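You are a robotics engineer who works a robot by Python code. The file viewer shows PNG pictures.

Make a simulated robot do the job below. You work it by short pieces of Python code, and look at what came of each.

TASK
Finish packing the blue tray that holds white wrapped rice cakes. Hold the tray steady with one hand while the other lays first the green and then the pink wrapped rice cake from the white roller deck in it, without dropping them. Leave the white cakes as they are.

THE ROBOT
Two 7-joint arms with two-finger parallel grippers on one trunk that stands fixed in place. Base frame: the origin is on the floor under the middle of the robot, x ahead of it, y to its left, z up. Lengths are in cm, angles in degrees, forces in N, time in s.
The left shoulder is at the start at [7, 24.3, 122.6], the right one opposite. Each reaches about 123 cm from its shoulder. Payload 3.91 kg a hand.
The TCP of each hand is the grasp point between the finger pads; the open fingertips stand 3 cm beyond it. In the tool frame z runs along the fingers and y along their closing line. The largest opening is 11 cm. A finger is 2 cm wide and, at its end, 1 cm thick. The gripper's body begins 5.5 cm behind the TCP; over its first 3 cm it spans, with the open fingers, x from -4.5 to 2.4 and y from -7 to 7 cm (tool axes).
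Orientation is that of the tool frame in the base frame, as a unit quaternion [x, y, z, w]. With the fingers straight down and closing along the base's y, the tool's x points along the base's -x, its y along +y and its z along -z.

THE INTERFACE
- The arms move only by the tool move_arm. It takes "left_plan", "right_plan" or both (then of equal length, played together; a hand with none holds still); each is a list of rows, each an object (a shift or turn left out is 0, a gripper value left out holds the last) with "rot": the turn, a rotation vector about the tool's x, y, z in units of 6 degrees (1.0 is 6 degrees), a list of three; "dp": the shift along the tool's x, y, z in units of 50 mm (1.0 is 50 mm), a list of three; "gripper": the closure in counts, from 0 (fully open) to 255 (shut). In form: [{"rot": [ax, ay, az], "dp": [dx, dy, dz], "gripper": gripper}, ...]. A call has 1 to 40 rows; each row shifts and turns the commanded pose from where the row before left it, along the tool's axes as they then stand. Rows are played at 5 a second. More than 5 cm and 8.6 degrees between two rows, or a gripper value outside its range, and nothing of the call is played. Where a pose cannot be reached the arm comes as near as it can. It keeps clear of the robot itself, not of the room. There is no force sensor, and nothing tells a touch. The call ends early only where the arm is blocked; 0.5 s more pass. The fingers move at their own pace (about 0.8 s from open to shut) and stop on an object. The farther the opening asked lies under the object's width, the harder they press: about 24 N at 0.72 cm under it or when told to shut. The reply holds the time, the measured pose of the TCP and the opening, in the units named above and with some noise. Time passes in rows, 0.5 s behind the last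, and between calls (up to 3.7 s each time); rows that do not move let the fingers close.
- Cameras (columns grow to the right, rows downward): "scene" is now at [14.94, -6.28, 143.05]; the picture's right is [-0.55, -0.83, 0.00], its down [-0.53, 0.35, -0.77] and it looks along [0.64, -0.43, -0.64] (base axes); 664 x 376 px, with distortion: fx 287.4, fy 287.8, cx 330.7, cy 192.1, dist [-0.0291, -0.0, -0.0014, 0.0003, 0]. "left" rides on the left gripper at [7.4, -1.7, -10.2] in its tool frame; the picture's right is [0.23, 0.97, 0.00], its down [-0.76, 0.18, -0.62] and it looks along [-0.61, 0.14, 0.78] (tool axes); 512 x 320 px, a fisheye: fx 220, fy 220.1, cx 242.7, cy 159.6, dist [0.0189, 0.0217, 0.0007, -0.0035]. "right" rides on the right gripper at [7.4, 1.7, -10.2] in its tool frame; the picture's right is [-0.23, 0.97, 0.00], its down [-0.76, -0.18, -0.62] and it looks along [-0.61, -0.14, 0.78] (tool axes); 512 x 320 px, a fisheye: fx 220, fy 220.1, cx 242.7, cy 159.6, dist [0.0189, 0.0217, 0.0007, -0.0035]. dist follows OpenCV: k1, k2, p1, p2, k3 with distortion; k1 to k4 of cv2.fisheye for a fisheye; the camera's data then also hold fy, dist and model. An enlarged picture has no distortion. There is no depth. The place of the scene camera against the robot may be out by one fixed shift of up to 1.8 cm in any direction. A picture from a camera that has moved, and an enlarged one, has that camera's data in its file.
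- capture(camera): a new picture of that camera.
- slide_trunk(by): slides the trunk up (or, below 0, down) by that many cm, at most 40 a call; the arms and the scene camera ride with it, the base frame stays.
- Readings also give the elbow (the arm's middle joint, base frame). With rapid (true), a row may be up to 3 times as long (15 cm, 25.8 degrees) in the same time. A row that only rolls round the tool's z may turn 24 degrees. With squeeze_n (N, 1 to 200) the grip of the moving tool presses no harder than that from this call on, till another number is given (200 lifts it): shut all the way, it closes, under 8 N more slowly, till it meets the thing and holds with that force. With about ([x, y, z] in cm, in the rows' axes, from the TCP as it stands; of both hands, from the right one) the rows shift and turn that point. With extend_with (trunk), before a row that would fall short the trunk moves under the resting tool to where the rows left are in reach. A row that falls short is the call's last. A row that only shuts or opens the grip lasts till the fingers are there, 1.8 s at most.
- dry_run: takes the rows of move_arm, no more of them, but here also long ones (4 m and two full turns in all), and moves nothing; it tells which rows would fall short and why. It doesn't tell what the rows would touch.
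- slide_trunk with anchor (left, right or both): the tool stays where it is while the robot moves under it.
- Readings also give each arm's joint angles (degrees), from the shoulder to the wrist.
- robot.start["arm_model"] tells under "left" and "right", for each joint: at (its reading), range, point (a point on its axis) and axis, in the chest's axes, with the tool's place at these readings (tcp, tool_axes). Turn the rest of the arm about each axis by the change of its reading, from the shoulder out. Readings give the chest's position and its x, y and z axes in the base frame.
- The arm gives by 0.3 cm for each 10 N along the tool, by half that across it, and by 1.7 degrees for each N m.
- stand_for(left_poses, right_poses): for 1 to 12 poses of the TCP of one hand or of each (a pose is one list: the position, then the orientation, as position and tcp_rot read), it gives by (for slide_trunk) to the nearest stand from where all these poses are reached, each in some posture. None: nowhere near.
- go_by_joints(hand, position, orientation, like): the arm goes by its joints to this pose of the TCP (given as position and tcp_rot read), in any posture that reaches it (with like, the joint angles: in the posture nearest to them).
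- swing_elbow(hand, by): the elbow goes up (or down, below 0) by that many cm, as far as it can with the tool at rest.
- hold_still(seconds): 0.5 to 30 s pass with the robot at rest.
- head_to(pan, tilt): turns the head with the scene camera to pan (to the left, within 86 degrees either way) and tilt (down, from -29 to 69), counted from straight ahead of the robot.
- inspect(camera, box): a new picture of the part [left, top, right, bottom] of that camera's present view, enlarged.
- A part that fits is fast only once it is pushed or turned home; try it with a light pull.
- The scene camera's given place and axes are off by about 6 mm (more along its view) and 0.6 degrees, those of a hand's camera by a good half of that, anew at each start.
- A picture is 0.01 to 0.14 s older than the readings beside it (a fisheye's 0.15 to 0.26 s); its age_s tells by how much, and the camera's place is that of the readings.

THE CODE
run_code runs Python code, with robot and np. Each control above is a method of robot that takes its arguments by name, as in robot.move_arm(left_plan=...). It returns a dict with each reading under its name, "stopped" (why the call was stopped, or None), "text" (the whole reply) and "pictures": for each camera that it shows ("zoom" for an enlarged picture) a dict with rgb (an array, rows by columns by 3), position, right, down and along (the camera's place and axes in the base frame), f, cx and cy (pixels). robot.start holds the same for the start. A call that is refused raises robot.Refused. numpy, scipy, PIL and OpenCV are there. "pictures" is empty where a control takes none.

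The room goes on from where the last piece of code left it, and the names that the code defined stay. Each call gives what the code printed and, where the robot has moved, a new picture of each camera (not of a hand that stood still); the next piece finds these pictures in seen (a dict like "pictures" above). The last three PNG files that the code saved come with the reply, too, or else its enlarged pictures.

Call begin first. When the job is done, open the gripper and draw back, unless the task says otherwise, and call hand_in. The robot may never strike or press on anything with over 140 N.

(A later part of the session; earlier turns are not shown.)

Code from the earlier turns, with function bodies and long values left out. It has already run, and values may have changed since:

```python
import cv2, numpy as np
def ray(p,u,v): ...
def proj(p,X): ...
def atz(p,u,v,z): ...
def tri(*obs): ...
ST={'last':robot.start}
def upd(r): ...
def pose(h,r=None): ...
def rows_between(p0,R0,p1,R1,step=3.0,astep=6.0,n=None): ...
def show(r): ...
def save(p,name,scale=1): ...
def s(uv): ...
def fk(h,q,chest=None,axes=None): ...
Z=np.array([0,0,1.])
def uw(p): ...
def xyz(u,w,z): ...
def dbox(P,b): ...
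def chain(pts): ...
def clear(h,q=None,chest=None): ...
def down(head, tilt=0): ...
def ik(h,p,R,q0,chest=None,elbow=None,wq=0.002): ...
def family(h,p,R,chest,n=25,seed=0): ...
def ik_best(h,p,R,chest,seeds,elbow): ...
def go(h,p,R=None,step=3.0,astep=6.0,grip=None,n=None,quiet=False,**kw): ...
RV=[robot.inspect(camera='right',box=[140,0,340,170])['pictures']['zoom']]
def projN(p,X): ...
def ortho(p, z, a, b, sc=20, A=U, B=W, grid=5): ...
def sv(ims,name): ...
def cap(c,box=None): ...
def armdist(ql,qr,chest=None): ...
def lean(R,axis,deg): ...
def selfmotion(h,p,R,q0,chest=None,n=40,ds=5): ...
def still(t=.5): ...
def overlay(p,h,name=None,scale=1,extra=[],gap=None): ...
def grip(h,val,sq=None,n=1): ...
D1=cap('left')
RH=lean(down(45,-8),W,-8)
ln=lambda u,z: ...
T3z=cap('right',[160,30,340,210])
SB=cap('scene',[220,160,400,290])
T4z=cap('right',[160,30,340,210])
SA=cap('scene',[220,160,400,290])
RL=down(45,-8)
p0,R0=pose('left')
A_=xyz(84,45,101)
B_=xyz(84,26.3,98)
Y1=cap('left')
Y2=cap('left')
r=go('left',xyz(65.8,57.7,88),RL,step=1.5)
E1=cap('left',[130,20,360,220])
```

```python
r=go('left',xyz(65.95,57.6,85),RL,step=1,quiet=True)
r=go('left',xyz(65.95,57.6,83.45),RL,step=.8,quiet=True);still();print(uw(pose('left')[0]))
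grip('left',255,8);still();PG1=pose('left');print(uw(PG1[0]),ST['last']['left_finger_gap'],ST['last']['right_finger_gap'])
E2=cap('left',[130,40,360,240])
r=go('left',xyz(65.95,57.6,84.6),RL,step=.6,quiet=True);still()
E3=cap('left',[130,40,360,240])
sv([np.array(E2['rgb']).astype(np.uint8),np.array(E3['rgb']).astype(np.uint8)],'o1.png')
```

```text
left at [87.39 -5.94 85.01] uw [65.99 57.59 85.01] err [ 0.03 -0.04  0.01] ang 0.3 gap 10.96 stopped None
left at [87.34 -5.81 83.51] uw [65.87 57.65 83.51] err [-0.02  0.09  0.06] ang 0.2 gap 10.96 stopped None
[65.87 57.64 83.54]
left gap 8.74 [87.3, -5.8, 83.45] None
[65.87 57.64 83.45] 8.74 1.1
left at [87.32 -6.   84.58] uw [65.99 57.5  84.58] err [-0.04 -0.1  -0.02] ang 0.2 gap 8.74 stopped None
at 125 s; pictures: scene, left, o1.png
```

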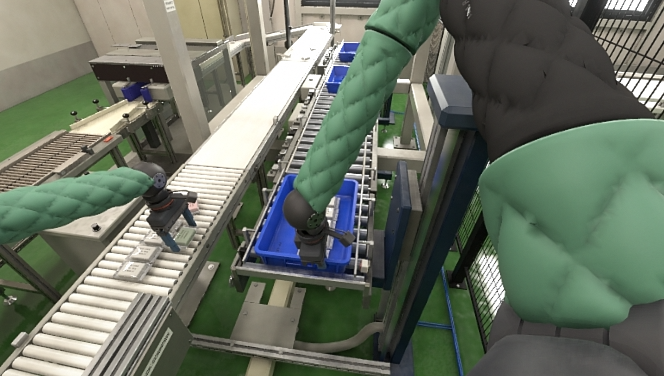

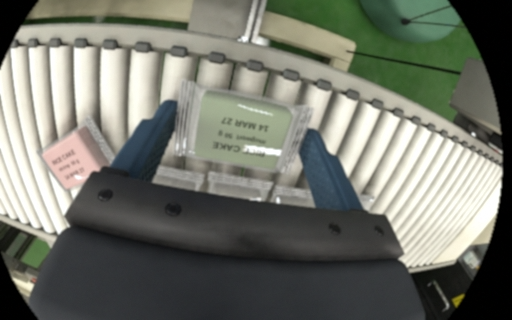

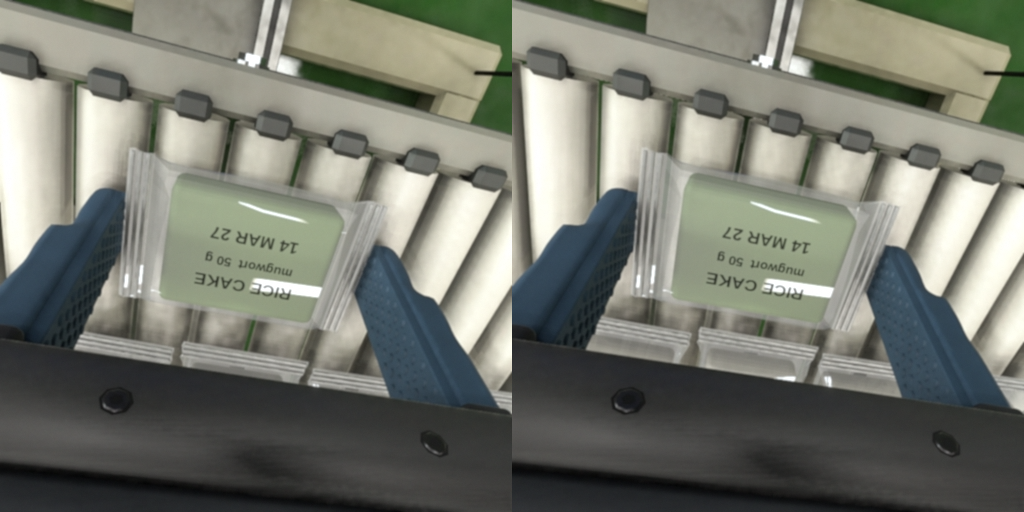

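```python
r=go('left',xyz(66,57,97),RL,step=2,quiet=True)
r=go('left',xyz(82,40,98),RL,step=2,quiet=True)
r=go('left',xyz(85.7,26.3,96),RL,step=1.5)
r=go('left',xyz(85.7,26.3,88),RL,step=1.2);still();show(ST['last'])
F1=cap('left');F1z=cap('left',[110,0,380,200])
sv([ortho(F1,82.7,(70,98),(16,36),26),ortho(Y1,82.7,(70,98),(16,36),26)],'o1.png')
```

```text
left at [86.94 -6.35 97.19] uw [65.97 56.99 97.19] err [-0.03  0.01  0.19] ang 0.2 gap 8.74 stopped None
left at [ 86.46 -29.62  98.04] uw [82.08 40.19 98.04] err [0.19 0.08 0.04] ang 0.3 gap 8.74 stopped None
left at [ 79.1  -42.27  95.81] uw [85.82 26.04 95.81] err [-0.1  -0.27 -0.19] ang 0.1 gap 8.74 stopped None
  q [88.8, -18.4, -105.1, 49.2, 106.1, -74.9, 110.0] elb [57.27, 3.94, 125.27] {'pillar': 34.3, 'plate': 31.3, 'counter': 26.7} chest [1.3, -0.63, 127.47]
left at [ 79.24 -41.81  87.95] uw [85.59 26.47 87.95] err [ 0.04  0.19 -0.05] ang 0.2 gap 8.74 stopped None
  q [83.1, -19.7, -107.3, 45.2, 103.6, -71.7, 107.7] elb [56.25, 2.96, 120.96] {'pillar': 34.5, 'plate': 31.5, 'counter': 21.2} chest [1.29, -0.64, 127.52]
left [79.27, -41.76, 87.95] [-0.381, 0.922, -0.026, -0.064] gap 8.74 q [83.1, -19.6, -107.3, 45.2, 103.5, -71.7, 107.7] elb [56.25, 2.67, 120.85]
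right [52.33, -31.75, 88.9] [-0.374, 0.923, -0.085, -0.041] gap 1.1 q [-54.9, 146.4, 15.2, 132.9, 75.3, -43.5, 43.2] elb [46.55, -53.14, 150.82]
t 134.6 stopped None chest [1.29, -0.63, 127.51] [-72.1, 21.9]
at 135 s; pictures: scene, left, o1.png
```

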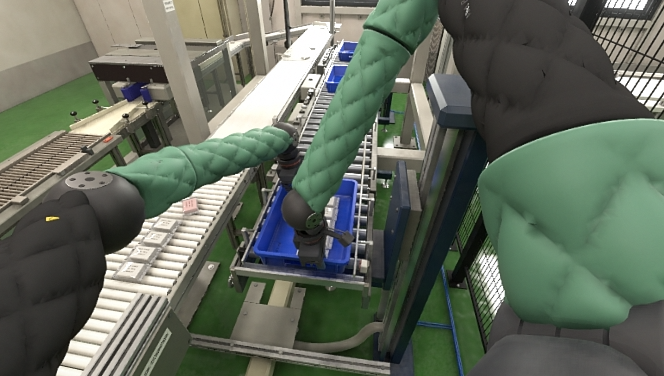

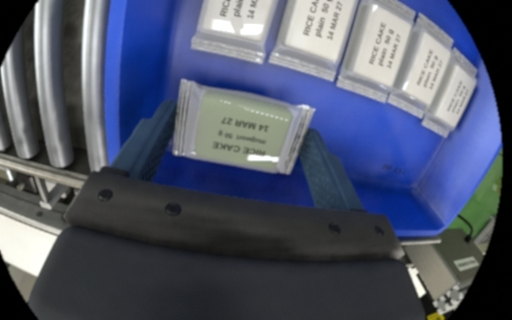

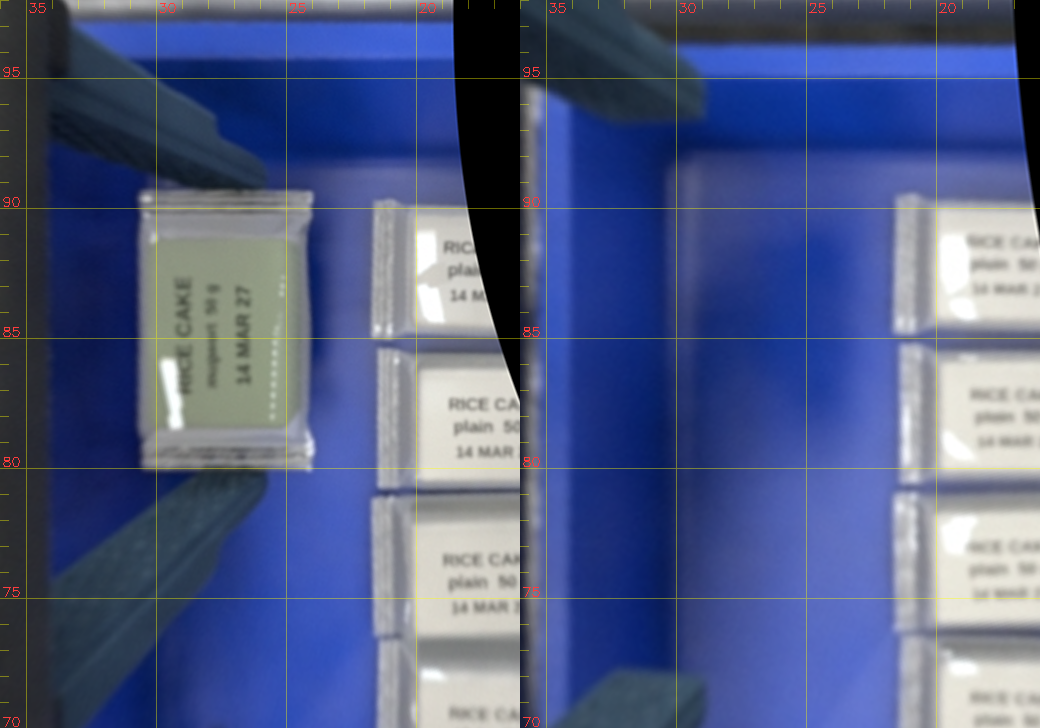

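```python
r=go('left',xyz(85.7,26.3,85.8),RL,step=.8,quiet=True);still();print(uw(pose('left')[0]))
F2=cap('left',[130,20,360,220])
r=go('left',xyz(85.7,26.3,84.95),RL,step=.4,quiet=True);still();print(uw(pose('left')[0]))
F3=cap('left',[130,20,360,220]);show(ST['last'])
sv([np.array(F2['rgb']).astype(np.uint8),np.array(F3['rgb']).astype(np.uint8)],'o1.png')
sv([ortho(F3,82.7,(76,95),(17,33),32)],'o2.png')
```

```text
left at [ 79.19 -42.    85.93] uw [85.69 26.3  85.93] err [-0.01  0.    0.13] ang 0.2 gap 8.74 stopped None
[85.71 26.26 85.89]
left at [ 79.2  -41.93  84.83] uw [85.65 26.35 84.83] err [ 0.    0.07 -0.12] ang 0.2 gap 8.74 stopped None
[85.67 26.34 84.81]
left [79.2, -41.95, 84.81] [-0.381, 0.922, -0.025, -0.064] gap 8.74 q [81.0, -20.7, -108.8, 42.6, 103.5, -70.4, 106.3] elb [55.44, 1.65, 118.75]
right [52.33, -31.76, 88.9] [-0.374, 0.923, -0.085, -0.041] gap 1.1 q [-55.0, 146.5, 15.2, 132.8, 75.2, -43.5, 43.3] elb [46.55, -53.14, 150.82]
t 137.4 stopped None chest [1.39, -0.8, 127.53] [-72.1, 21.9]
at 137 s; pictures: scene, left, o1.png, o2.png
```

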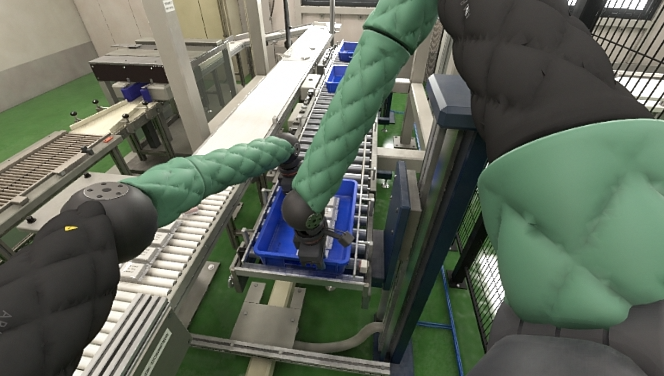

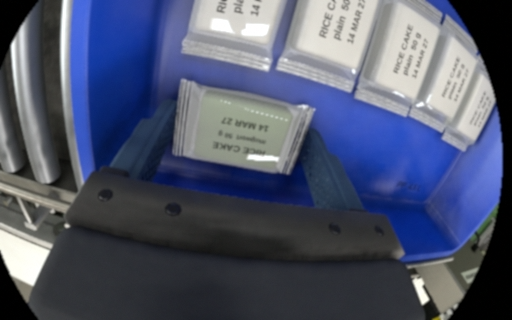

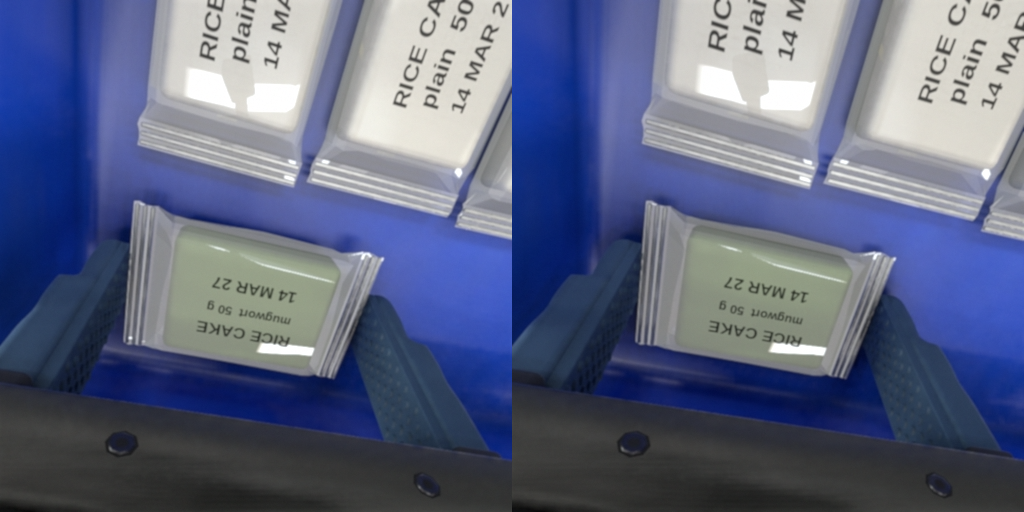

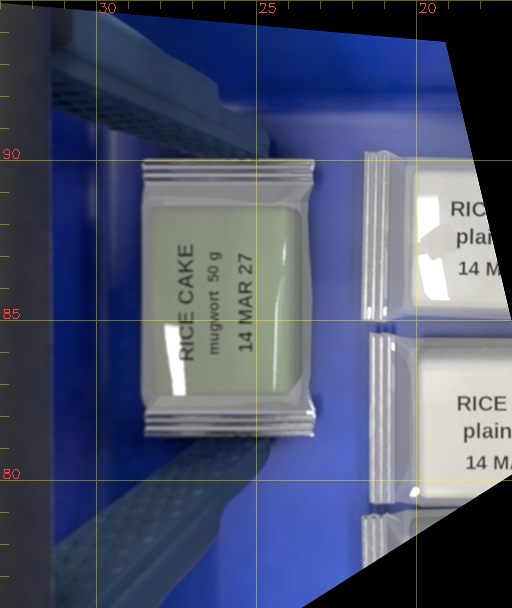

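```python
p,_=pose('left')
r=go('left',p-[0,0,.22],RL,step=.15,quiet=True);still();print(uw(pose('left')[0]))
F4=cap('left',[130,20,360,220])
grip('left',32);still(1.0)
F5=cap('left',[130,20,360,220])
sv([np.array(x['rgb']).astype(np.uint8) for x in (F4,F5)],'o1.png')
r=go('left',xyz(85.7,26.5,88),RL,step=.8,quiet=True)
r=go('left',xyz(84,27,98),RL,step=2);still();show(ST['last'])
F6=cap('left');sv([ortho(F6,82.7,(58,98),(8,36),19)],'o2.png')
```

```text
left at [ 79.22 -41.97  84.81] uw [85.69 26.34 84.81] err [ 0.02 -0.02  0.22] ang 0.9 gap 8.74 stopped None
[85.7  26.35 84.8 ]
left gap 9.65 [79.2, -41.91, 84.73] None
left at [ 79.36 -41.86  87.92] uw [85.71 26.52 87.92] err [ 0.02  0.   -0.08] ang 0.2 gap 9.65 stopped None
left at [ 78.31 -40.48  98.05] uw [84.   26.75 98.05] err [-0.18 -0.18  0.05] ang 0.2 gap 9.65 stopped None
  q [91.6, -15.2, -105.0, 55.3, 107.2, -74.6, 112.6] elb [58.39, 6.68, 127.68] {'pillar': 35.1, 'plate': 32.1, 'counter': 28.4} chest [1.31, -0.61, 126.98]
left [78.34, -40.45, 98.04] [-0.381, 0.922, -0.027, -0.064] gap 9.65 q [91.6, -15.2, -105.0, 55.4, 107.2, -74.6, 112.6] elb [58.12, 6.65, 127.54]
right [52.34, -31.76, 88.9] [-0.374, 0.923, -0.085, -0.041] gap 1.1 q [-54.0, 146.4, 15.1, 133.2, 76.1, -43.6, 42.6] elb [45.85, -53.48, 150.87]
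t 143.5 stopped None chest [1.33, -0.64, 126.98] [-71.5, 22.5]
at 144 s; pictures: scene, left, o1.png, o2.png
```

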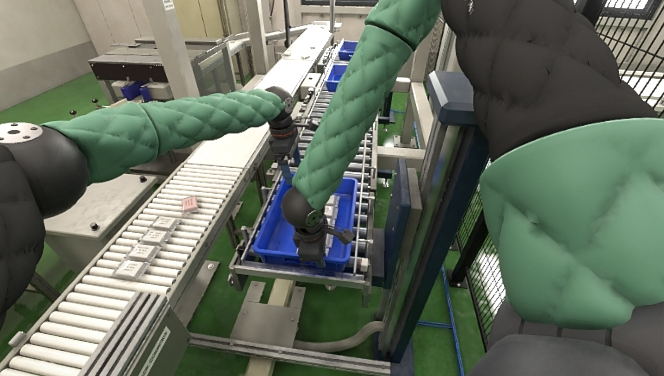

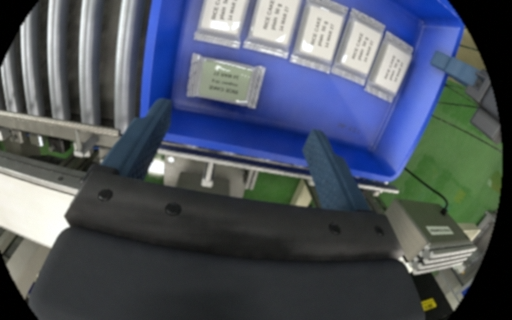

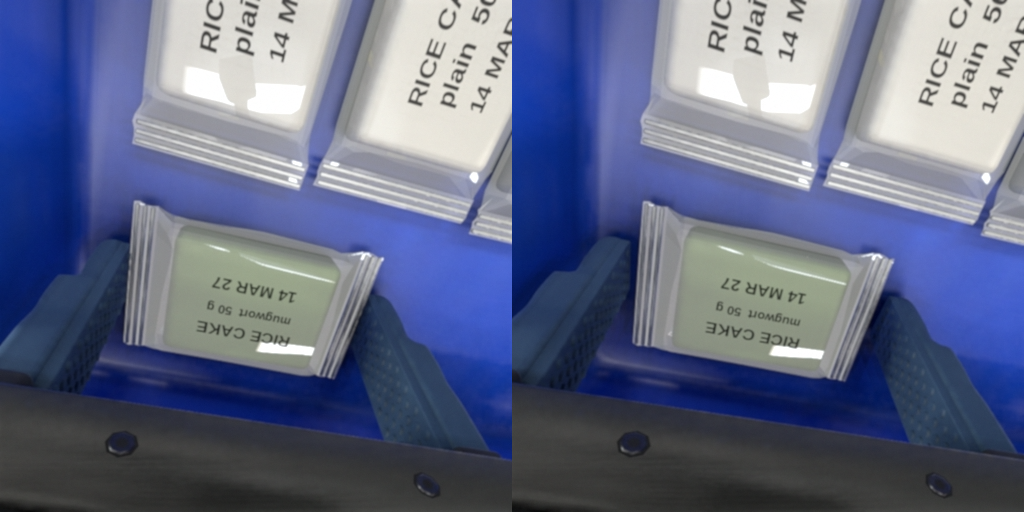

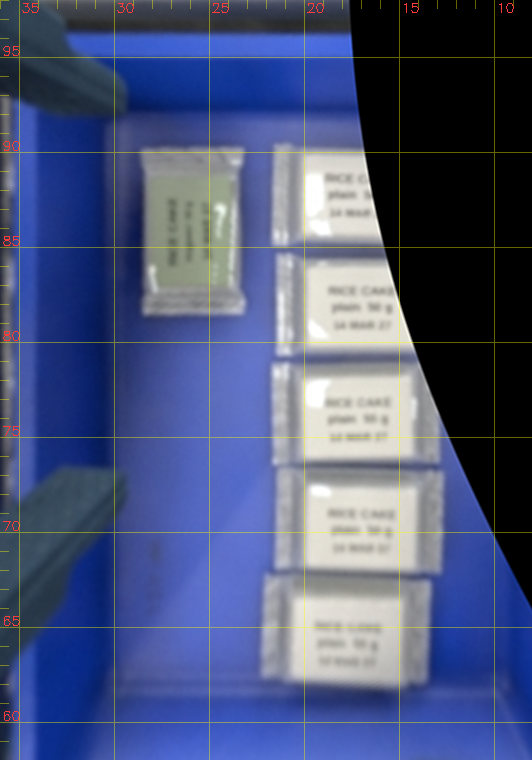

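```python
RP=down(76.7,-8)
r=go('left',xyz(80,45,99),down(55,-8),step=2.5,grip=0,quiet=True)
PP=xyz(80,63,0)+0.33*np.array([np.cos(np.radians(76.7)),np.sin(np.radians(76.7)),0]);print(PP)
p0,R0=pose('left')
print(robot.dry_run(left_plan=rows_between(p0,R0,PP+95*Z,RP)+rows_between(PP+95*Z,RP,PP+83.3*Z,RP,1.5))['text'])
r=go('left',PP+95*Z,RP,step=2.5)
r=go('left',PP+88*Z,RP,step=1.5);still();show(ST['last'])
A2=np.array([np.cos(np.radians(-13.3)),np.sin(np.radians(-13.3)),0]);B2=np.cross(Z,A2)
K1=cap('left',[130,20,360,220]);overlay(K1,'left','o2.png')
c=pose('left')[0];print(c@A2,c@B2)
sv([ortho(K1,81.1,(92,110),(3,19),32,A2,B2)],'o1.png')
```

```text
left at [ 88.54 -24.75  99.12] uw [80.11 45.11 99.12] err [ 0.15 -0.    0.12] ang 0.4 gap 10.95 stopped None
[101.19 -11.7    0.  ]
every row is in reach
left at [101.12 -11.51  94.93] uw [79.64 63.36 94.93] err [-0.07  0.19 -0.07] ang 0.1 gap 10.95 stopped None
  q [88.0, -0.2, -105.5, 41.3, 107.6, -74.1, 115.5] elb [60.93, 20.33, 124.45] {'pillar': 71.1, 'plate': 68.5, 'counter': 26.4} chest [1.38, -0.31, 127.3]
left at [101.23 -11.75  88.1 ] uw [79.89 63.27 88.1 ] err [ 0.04 -0.05  0.1 ] ang 0.1 gap 10.95 stopped None
  q [84.9, -2.4, -108.8, 36.9, 109.5, -70.9, 112.9] elb [60.47, 18.75, 120.39] {'pillar': 70.2, 'plate': 68.4, 'counter': 21.5} chest [1.45, -0.33, 126.3]
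left [101.23, -11.77, 88.06] [-0.618, 0.783, -0.043, -0.055] gap 10.95 q [84.9, -2.4, -108.8, 36.9, 109.4, -70.9, 112.9] elb [60.46, 18.42, 120.36]
right [52.33, -31.74, 88.91] [-0.374, 0.923, -0.085, -0.041] gap 1.1 q [-53.1, 146.1, 14.8, 133.6, 76.7, -43.7, 42.0] elb [45.49, -53.66, 151.1]
t 151.1 stopped None chest [1.46, -0.33, 126.3] [-70.9, 23.1]
101.22258269792863 11.833619562965483
at 151 s; pictures: scene, left, o2.png, o1.png
```

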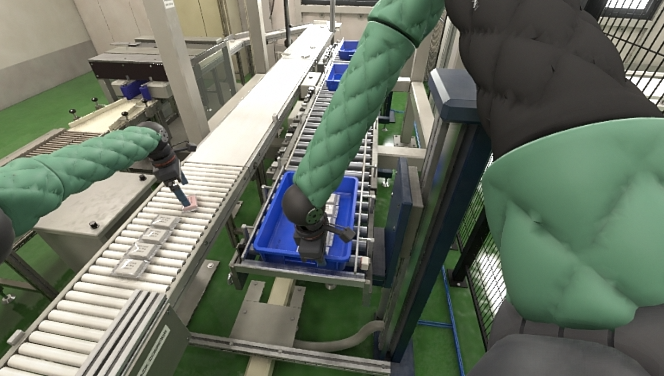

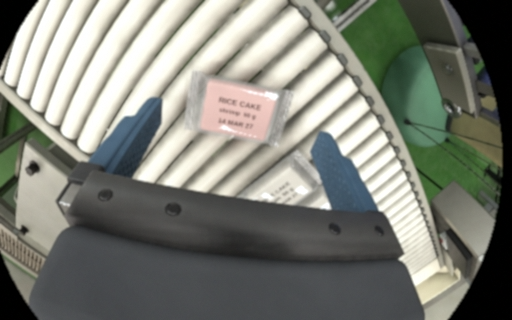

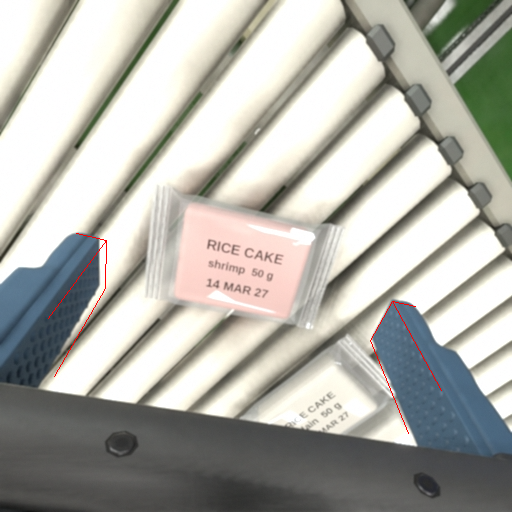

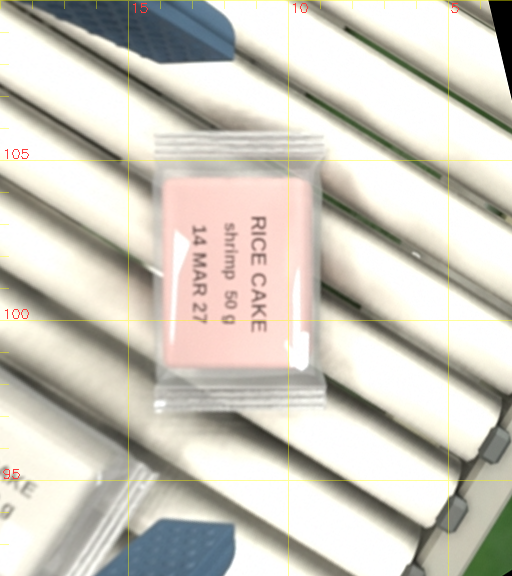

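```python
PP=101.45*A2+11.85*B2
r=go('left',PP+85*Z,RP,step=1,quiet=True)
r=go('left',PP+83.45*Z,RP,step=.8);still();c=pose('left')[0];print(c@A2,c@B2,c[2])
assert abs(c[2]-83.45)<.2 and abs(c@A2-101.45)<.35
grip('left',255,8);still();PG2=pose('left');print(PG2[0],ST['last']['left_finger_gap'],ST['last']['right_finger_gap'])
K2=cap('left',[130,40,360,240])
r=go('left',PP+84.6*Z,RP,step=.6,quiet=True);still()
K3=cap('left',[130,40,360,240])
sv([np.array(K2['rgb']).astype(np.uint8),np.array(K3['rgb']).astype(np.uint8)],'o1.png')
```

```text
left at [101.57 -11.9   84.98] uw [80.23 63.41 84.98] err [ 0.11 -0.09 -0.02] ang 0.1 gap 10.95 stopped None
left at [101.5  -11.79  83.29] uw [80.11 63.43 83.29] err [ 0.04  0.02 -0.16] ang 0.4 gap 10.95 stopped None
  q [80.5, -5.3, -108.3, 29.8, 108.4, -69.8, 109.6] elb [59.71, 15.46, 117.08] {'pillar': 68.4, 'plate': 66.5, 'counter': 17.6} chest [1.46, -0.52, 127.04]
101.48021019959444 11.873968917178848 83.33
left gap 8.75 [101.4, -11.75, 83.42] None
[101.39 -11.79  83.42] 8.75 1.1
left at [101.5  -11.82  84.78] uw [80.13 63.41 84.78] err [ 0.04 -0.01  0.18] ang 0.5 gap 8.75 stopped None
at 158 s; pictures: scene, left, o1.png
```

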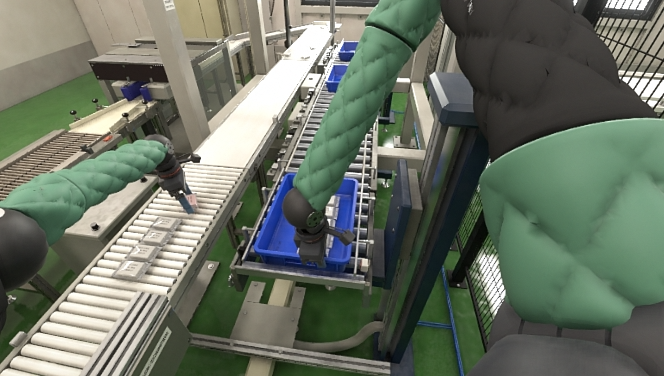

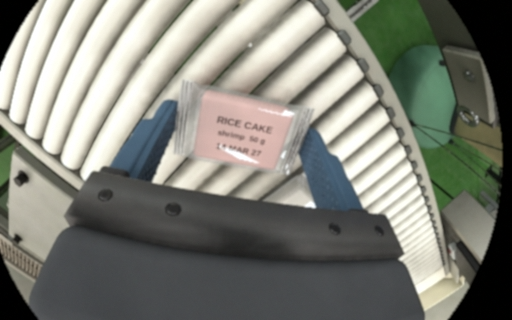

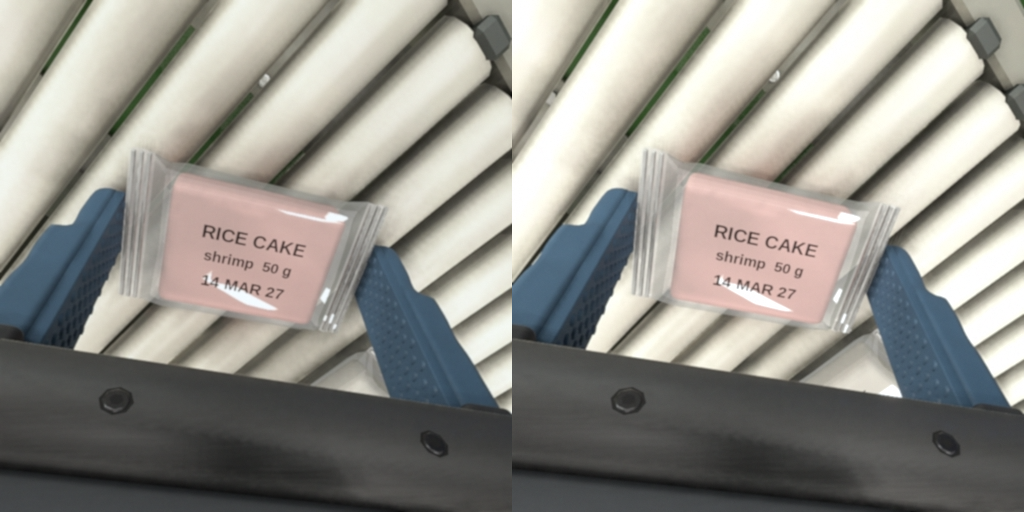

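```python
r=go('left',xyz(79,62,97),RP,step=2,quiet=True)
r=go('left',xyz(77,40,98),RL,step=2,astep=3,quiet=True)
r=go('left',xyz(74.7,26.3,96),RL,step=1.5);print(armdist(r['left_joint angles'],r['right_joint angles']))
r=go('left',xyz(74.7,26.3,88),RL,step=1.2);still();show(ST['last']);print(armdist(r['left_joint angles'],r['right_joint angles']))
M1=cap('left');save(cap('scene',[220,120,400,290]),'o2.png')
sv([ortho(M1,82.7,(62,94),(16,36),22)],'o1.png')
```

```text
left at [ 99.42 -11.99  96.81] uw [78.78 61.82 96.81] err [-0.28  0.03 -0.19] ang 0.5 gap 8.75 stopped None
left at [ 83.01 -26.34  98.03] uw [77.32 40.07 98.03] err [ 0.28 -0.18  0.03] ang 0.1 gap 8.75 stopped None
left at [ 71.35 -34.21  96.05] uw [74.64 26.26 96.05] err [-0.07  0.01  0.05] ang 0.1 gap 8.75 stopped None
  q [93.3, -6.2, -107.7, 75.8, 104.4, -68.6, 123.1] elb [60.29, 14.93, 129.67] {'pillar': 34.5, 'plate': 31.5, 'counter': 27.1} chest [1.42, -0.64, 127.51]
(19.3, 44, 39)
left at [ 71.47 -34.2   87.92] uw [74.72 26.35 87.92] err [ 0.05  0.02 -0.08] ang 0.3 gap 8.75 stopped None
  q [88.6, -7.7, -111.5, 72.5, 102.3, -64.5, 121.7] elb [59.9, 13.63, 125.25] {'pillar': 34.6, 'plate': 31.6, 'counter': 21.4} chest [1.46, -0.62, 127.51]
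left [71.46, -34.17, 87.93] [-0.381, 0.922, -0.026, -0.067] gap 8.75 q [88.6, -7.7, -111.5, 72.5, 102.2, -64.5, 121.7] elb [60.02, 13.6, 125.37]
right [52.4, -31.53, 88.89] [-0.374, 0.922, -0.085, -0.041] gap 1.1 q [-54.9, 146.5, 15.0, 132.8, 75.2, -43.3, 43.3] elb [46.11, -53.15, 151.31]
t 166.7 stopped None chest [1.44, -0.61, 127.51] [-72.2, 21.8]
(19.3, 44, 44)
at 167 s; pictures: scene, left, o2.png, o1.png
```

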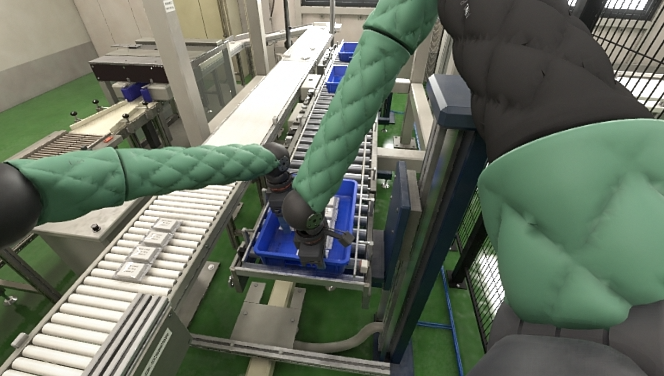

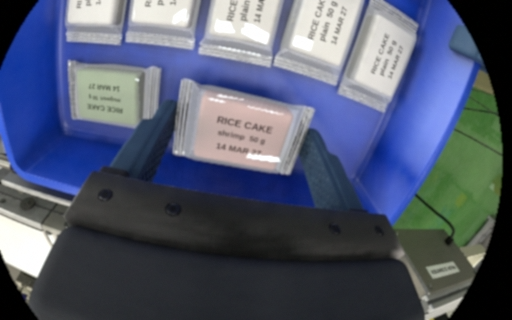

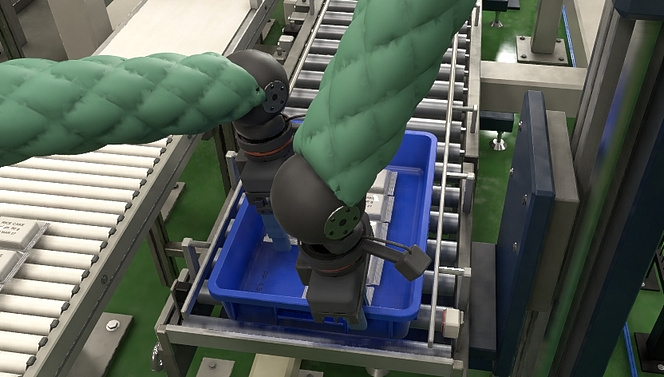

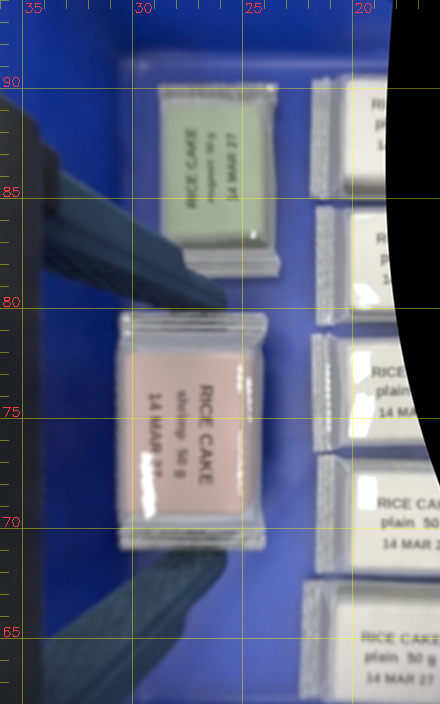

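```python
r=go('left',xyz(74.7,26.35,85.6),RL,step=.8,quiet=True);still();print(uw(pose('left')[0]))
r=go('left',xyz(74.7,26.35,84.75),RL,step=.3,quiet=True);still();print(uw(pose('left')[0]))
M2=cap('left',[110,20,360,220]);show(ST['last'])
sv([ortho(M2,82.7,(66,85),(17,33),32)],'o2.png')
```

```text
left at [ 71.37 -34.06  85.75] uw [74.55 26.38 85.75] err [-0.08  0.13  0.15] ang 0.4 gap 8.75 stopped None
[74.6  26.37 85.74]
left at [ 71.61 -34.14  84.95] uw [74.78 26.5  84.95] err [0.16 0.05 0.2 ] ang 0.6 gap 8.75 stopped None
[74.77 26.5  84.93]
left [71.61, -34.13, 84.93] [-0.386, 0.92, -0.029, -0.066] gap 8.75 q [86.2, -8.2, -112.2, 70.7, 100.6, -63.4, 121.6] elb [59.8, 12.84, 122.72]
right [52.41, -31.58, 88.98] [-0.374, 0.923, -0.085, -0.041] gap 1.1 q [-55.0, 146.5, 15.0, 132.8, 75.1, -43.3, 43.3] elb [46.63, -53.51, 151.02]
t 169.6 stopped None chest [1.41, -0.61, 127.51] [-72.2, 21.8]
at 170 s; pictures: scene, left, o2.png
```

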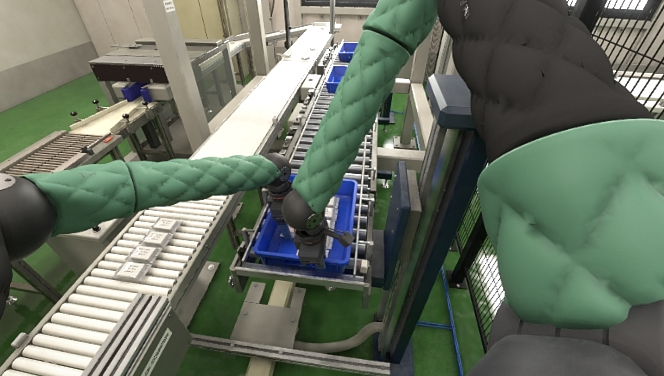

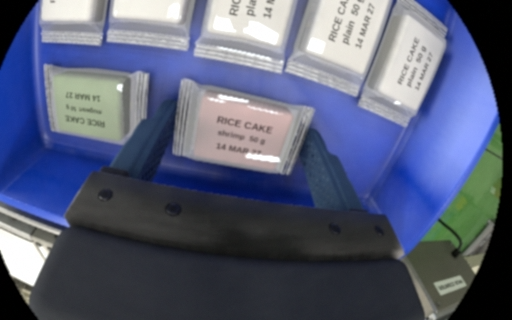

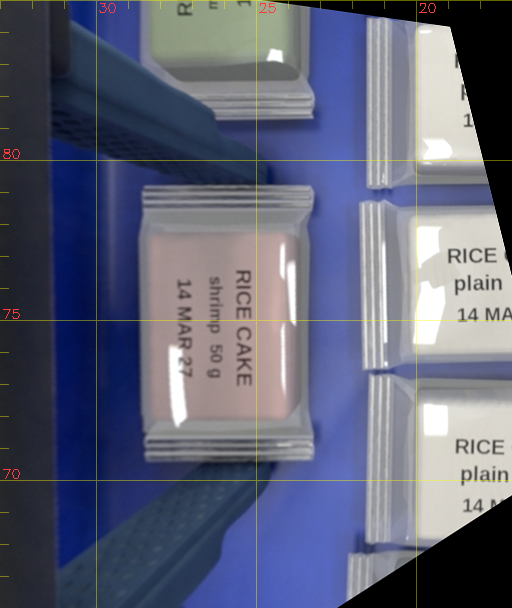

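```python
grip('left',32);still(1.0)
M3=cap('left',[110,20,360,220])
sv([np.array(x['rgb']).astype(np.uint8) for x in (M2,M3)],'o1.png')
p,_=pose('left')
r=go('left',p+[0,0,3.2],RL,step=.8,quiet=True)
r=go('left',xyz(77,26.5,99),RL,step=2,grip=32);still();show(ST['last'])
M4=cap('left');sv([ortho(Y2,82.7,(58,98),(8,36),19),ortho(M4,82.7,(58,98),(8,36),19)],'o2.png')
```

```text
left gap 9.64 [71.48, -34.2, 84.69] None
left at [ 71.41 -34.17  87.82] uw [74.66 26.33 87.82] err [-0.07  0.03 -0.1 ] ang 0.2 gap 9.64 stopped None
left at [ 73.22 -35.79  99.  ] uw [77.08 26.47 99.  ] err [ 0.04 -0.08  0.  ] ang 0.3 gap 9.64 stopped None
  q [93.9, -8.0, -105.8, 71.5, 105.4, -71.5, 121.0] elb [59.91, 13.45, 130.46] {'pillar': 34.6, 'plate': 31.6, 'counter': 29.3} chest [1.34, -0.62, 127.72]
left [73.24, -35.79, 98.95] [-0.382, 0.922, -0.025, -0.063] gap 9.64 q [93.9, -8.0, -105.8, 71.5, 105.4, -71.4, 121.0] elb [59.91, 13.45, 130.46]
right [52.42, -31.58, 89.04] [-0.374, 0.922, -0.085, -0.041] gap 1.1 q [-55.2, 146.5, 15.1, 132.7, 75.0, -43.3, 43.5] elb [46.68, -53.19, 150.95]
t 174.7 stopped None chest [1.37, -0.62, 127.73] [-72.2, 21.8]
at 175 s; pictures: scene, left, o1.png, o2.png
```

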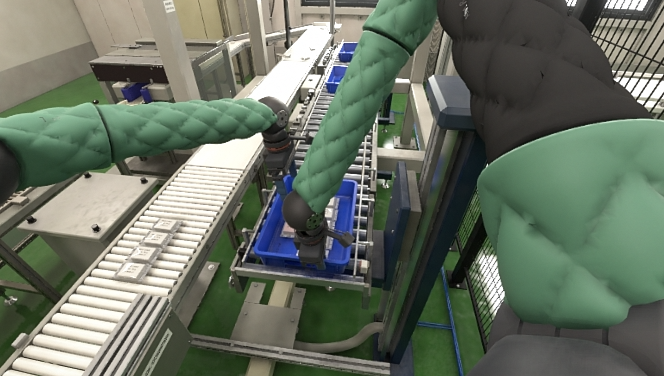

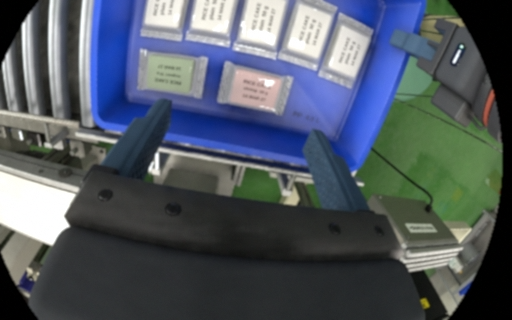

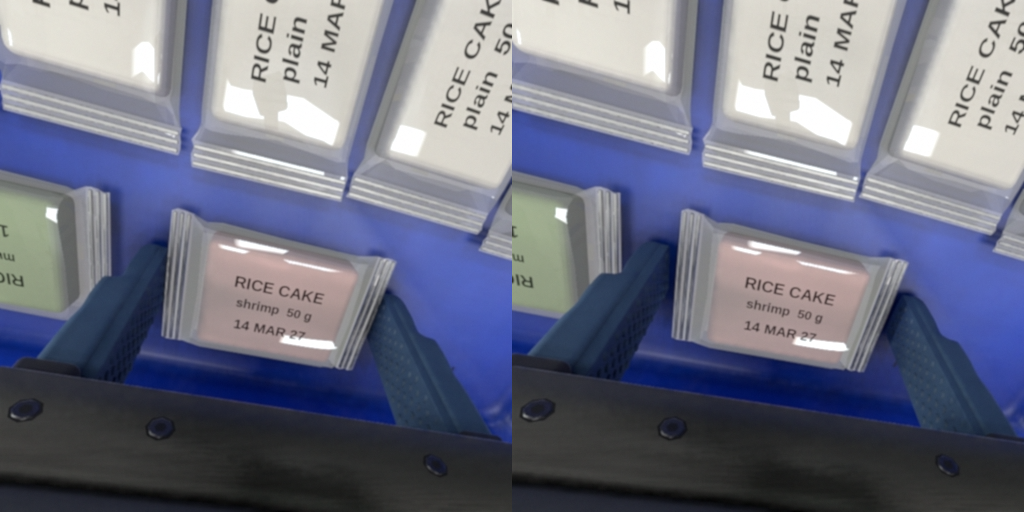

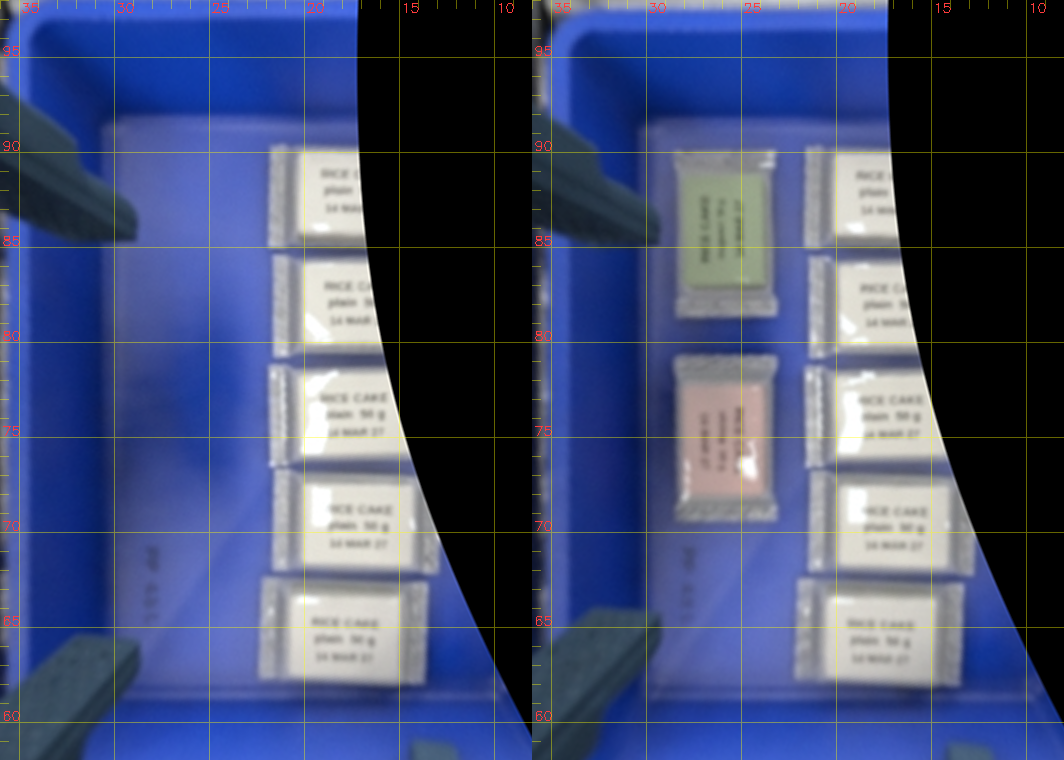

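```python
r=go('left',xyz(68,52,108),RL,step=2.5,grip=0)
grip('right',170);still()
r=go('right',xyz(58.9,14.7,93),RH,step=1)
r=upd(robot.swing_elbow(hand='right',by=3)); print(r['right_joint angles'],clear('right'))
r=go('right',xyz(58.5,15,99),RH,step=1.5)
r=upd(robot.swing_elbow(hand='right',by=3)); print(r['right_joint angles'],clear('right'))
```

```text
left at [ 84.91 -11.25 108.11] uw [ 67.99  52.08 108.11] err [0.06 0.06 0.11] ang 0.5 gap 10.96 stopped None
  q [99.5, 13.6, -103.6, 78.8, 108.7, -77.6, 106.6] elb [59.93, 33.31, 135.17] {'pillar': 60.3, 'plate': 57.6, 'counter': 26.1} chest [1.34, -0.16, 127.27]
right gap 3.73 [52.33, -31.66, 89.12] None
right at [ 52.1  -31.04  92.8 ] uw [58.79 14.89 92.8 ] err [ 0.06  0.21 -0.2 ] ang 0.4 gap 3.73 stopped None
  q [-52.3, 140.0, 20.2, 135.2, 78.5, -52.1, 38.9] elb [42.69, -57.78, 150.36] {'pillar': 11.5, 'plate': 22.0, 'counter': 28.3} chest [1.3, -0.36, 127.31]
[-49.7, 145.7, 15.7, 135.3, 79.6, -45.9, 40.4] {'pillar': 14.5, 'plate': 22.1, 'counter': 28.1}
right at [ 51.98 -30.96  98.85] uw [58.65 14.86 98.85] err [ 0.01 -0.2  -0.15] ang 0.4 gap 3.73 stopped None
  q [-45.5, 136.3, 22.3, 137.4, 85.2, -56.7, 33.0] elb [37.98, -60.47, 152.73] {'pillar': 12.3, 'plate': 22.1, 'counter': 29.3} chest [1.3, -0.37, 127.33]
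[-43.9, 138.6, 20.2, 137.6, 86.0, -54.1, 33.1] {'pillar': 13.4, 'plate': 22.2, 'counter': 29.2}
at 183 s; pictures: scene, right, left
```

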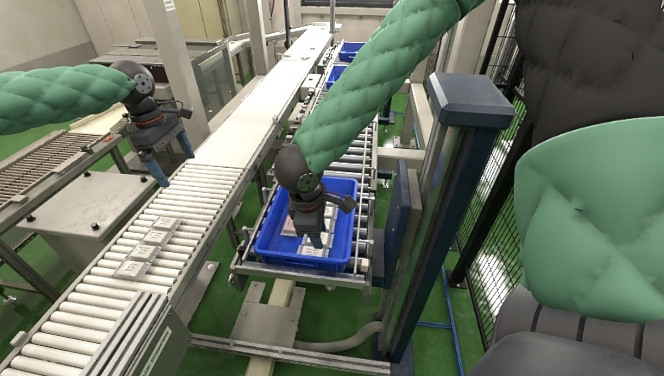

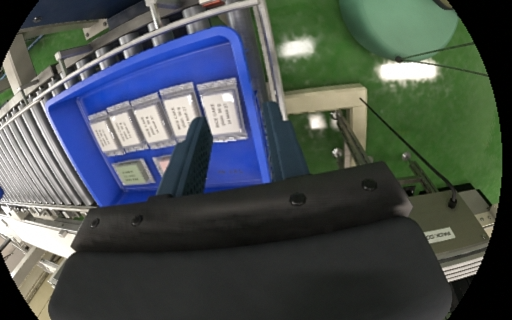

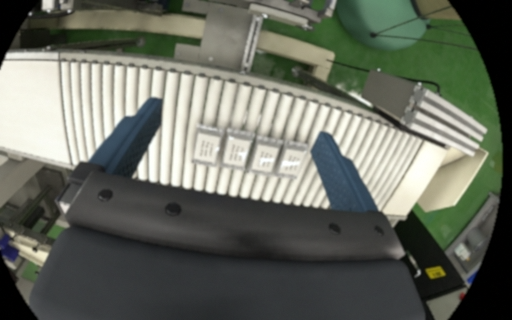

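```python
r=go('right',xyz(59,17,106),down(45,-5),step=2,grip=0)
r=upd(robot.swing_elbow(hand='right',by=3))
r=go('right',xyz(61,18,124),down(45,0),step=2.5)
r=go('left',xyz(66,54,114),RL,step=2.5)
r=upd(robot.head_to(pan=-33.4,tilt=39.1));still(2);show(ST['last'])
N1=cap('right',[130,0,340,170]);N2=cap('left');N3=cap('scene',[110,130,420,310])
sv([ortho(RV[0],82.7,(54,98),(0,36),16),ortho(N1,82.7,(54,98),(0,36),16)],'o1.png')
sv([ortho(D1,81.1,(46,86),(50,76),16),ortho(N2,81.1,(46,86),(50,76),16)],'o2.png')
save(N3,'o3.png',1.5)
```

```text
right at [ 54.1  -29.68 106.07] uw [ 59.24  17.27 106.07] err [0.36 0.02 0.07] ang 0.4 gap 11.0 stopped None
  q [-39.2, 131.0, 26.6, 134.5, 101.8, -59.4, 18.8] elb [32.93, -64.04, 153.76] {'pillar': 13.5, 'plate': 24.2, 'counter': 29.4} chest [1.27, -0.42, 127.2]
right at [ 55.39 -30.37 124.  ] uw [ 60.64  17.69 124.  ] err [-0.47  0.04  0.  ] ang 0.1 gap 11.0 stopped None
  q [-21.0, 128.0, 29.8, 130.7, 119.6, -70.4, 7.6] elb [22.61, -65.44, 158.65] {'pillar': 23.0, 'plate': 32.2, 'counter': 39.4} chest [1.06, -0.43, 127.12]
left at [ 85.03  -8.75 113.98] uw [ 66.31  53.94 113.98] err [ 0.18 -0.26 -0.02] ang 0.4 gap 10.96 stopped None
  q [102.9, 15.9, -102.1, 79.6, 110.9, -81.6, 105.7] elb [59.0, 35.67, 138.08] {'pillar': 62.1, 'plate': 60.3, 'counter': 28.1} chest [1.1, -0.39, 127.02]
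left [84.99, -8.76, 113.99] [-0.381, 0.922, -0.024, -0.063] gap 10.96 q [102.9, 15.9, -102.1, 79.7, 110.9, -81.7, 105.8] elb [59.0, 35.67, 138.08]
right [55.48, -30.48, 124.06] [-0.381, 0.924, 0.0, -0.001] gap 11.0 q [-20.9, 128.0, 29.9, 130.5, 119.8, -70.6, 7.5] elb [22.44, -65.76, 158.14]
t 191.2 stopped None chest [1.08, -0.38, 127.02] [-71.8, 22.2]
at 191 s; pictures: scene, right, left, o1.png, o2.png, o3.png
```

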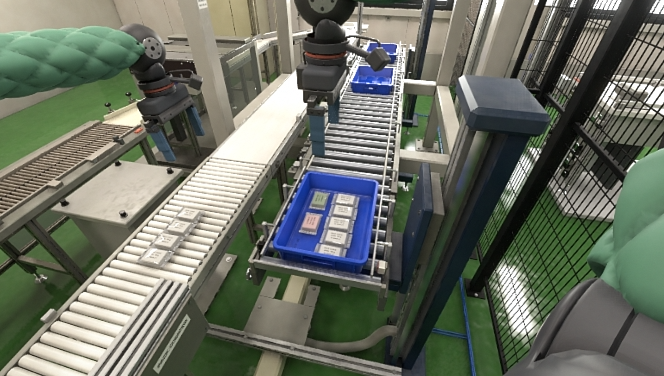

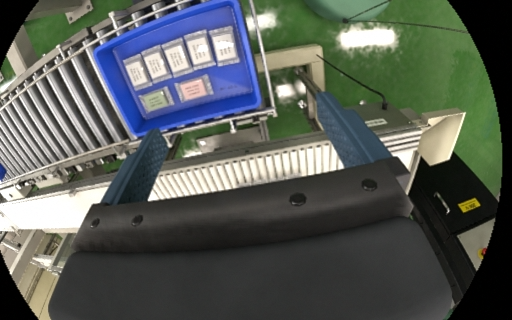

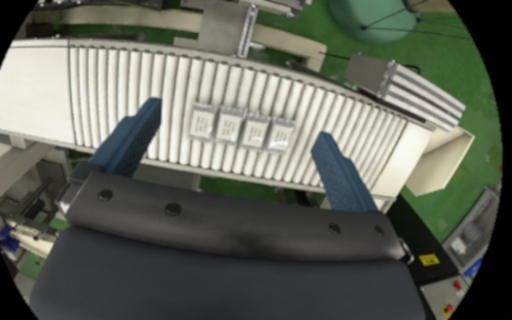

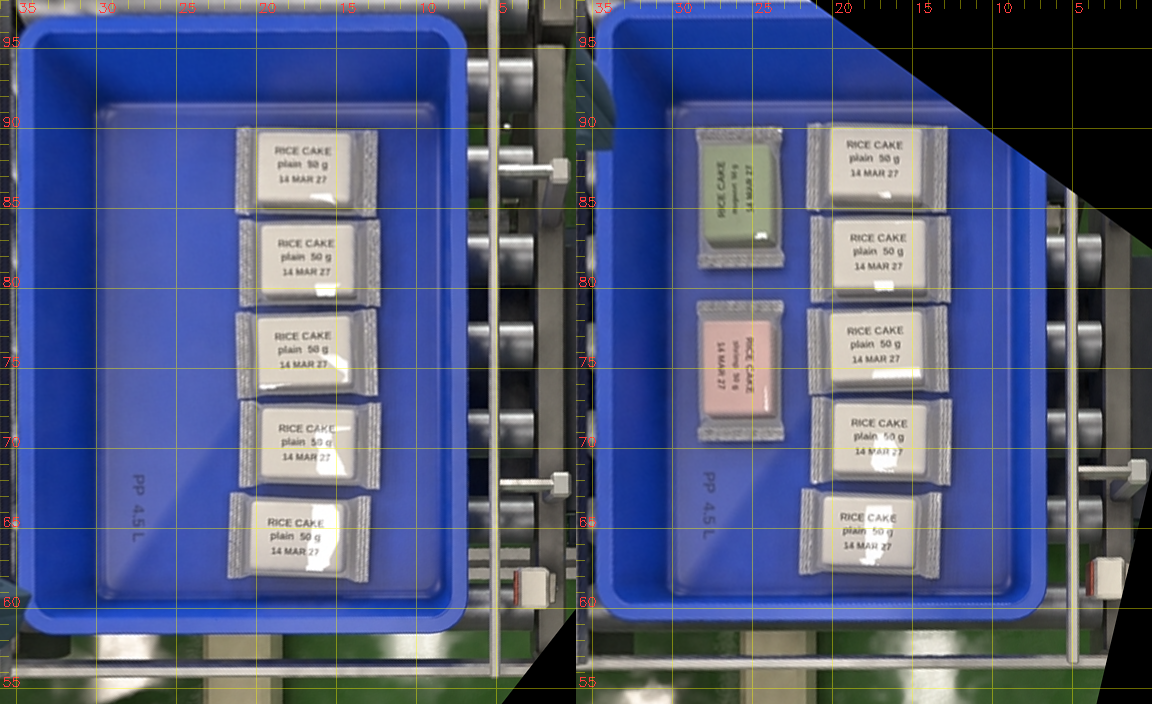

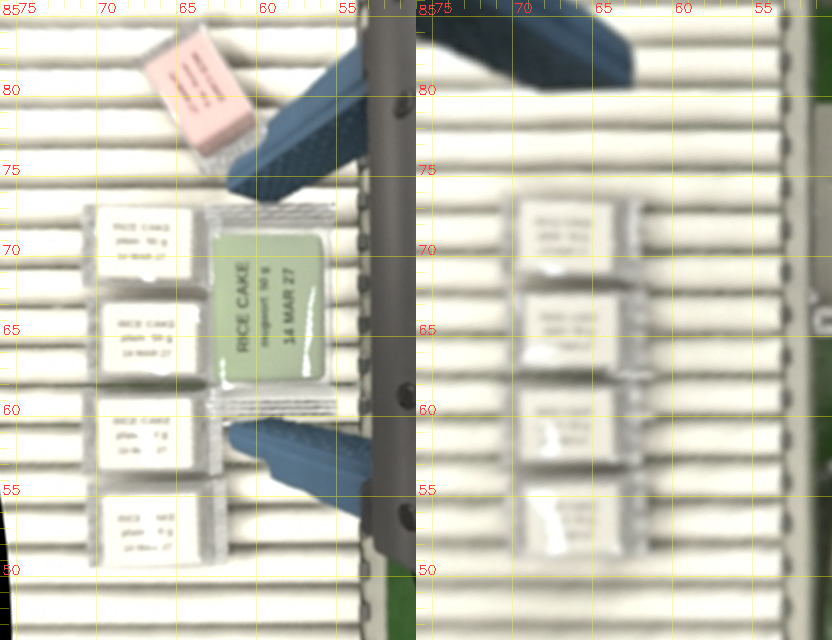

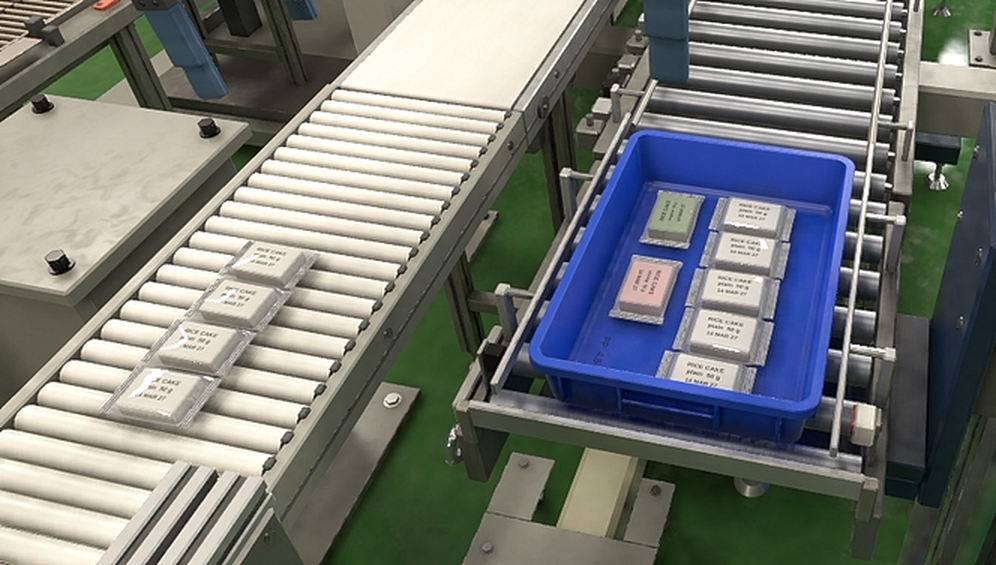

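Request:
hand_in()

```text
Handed in.
```

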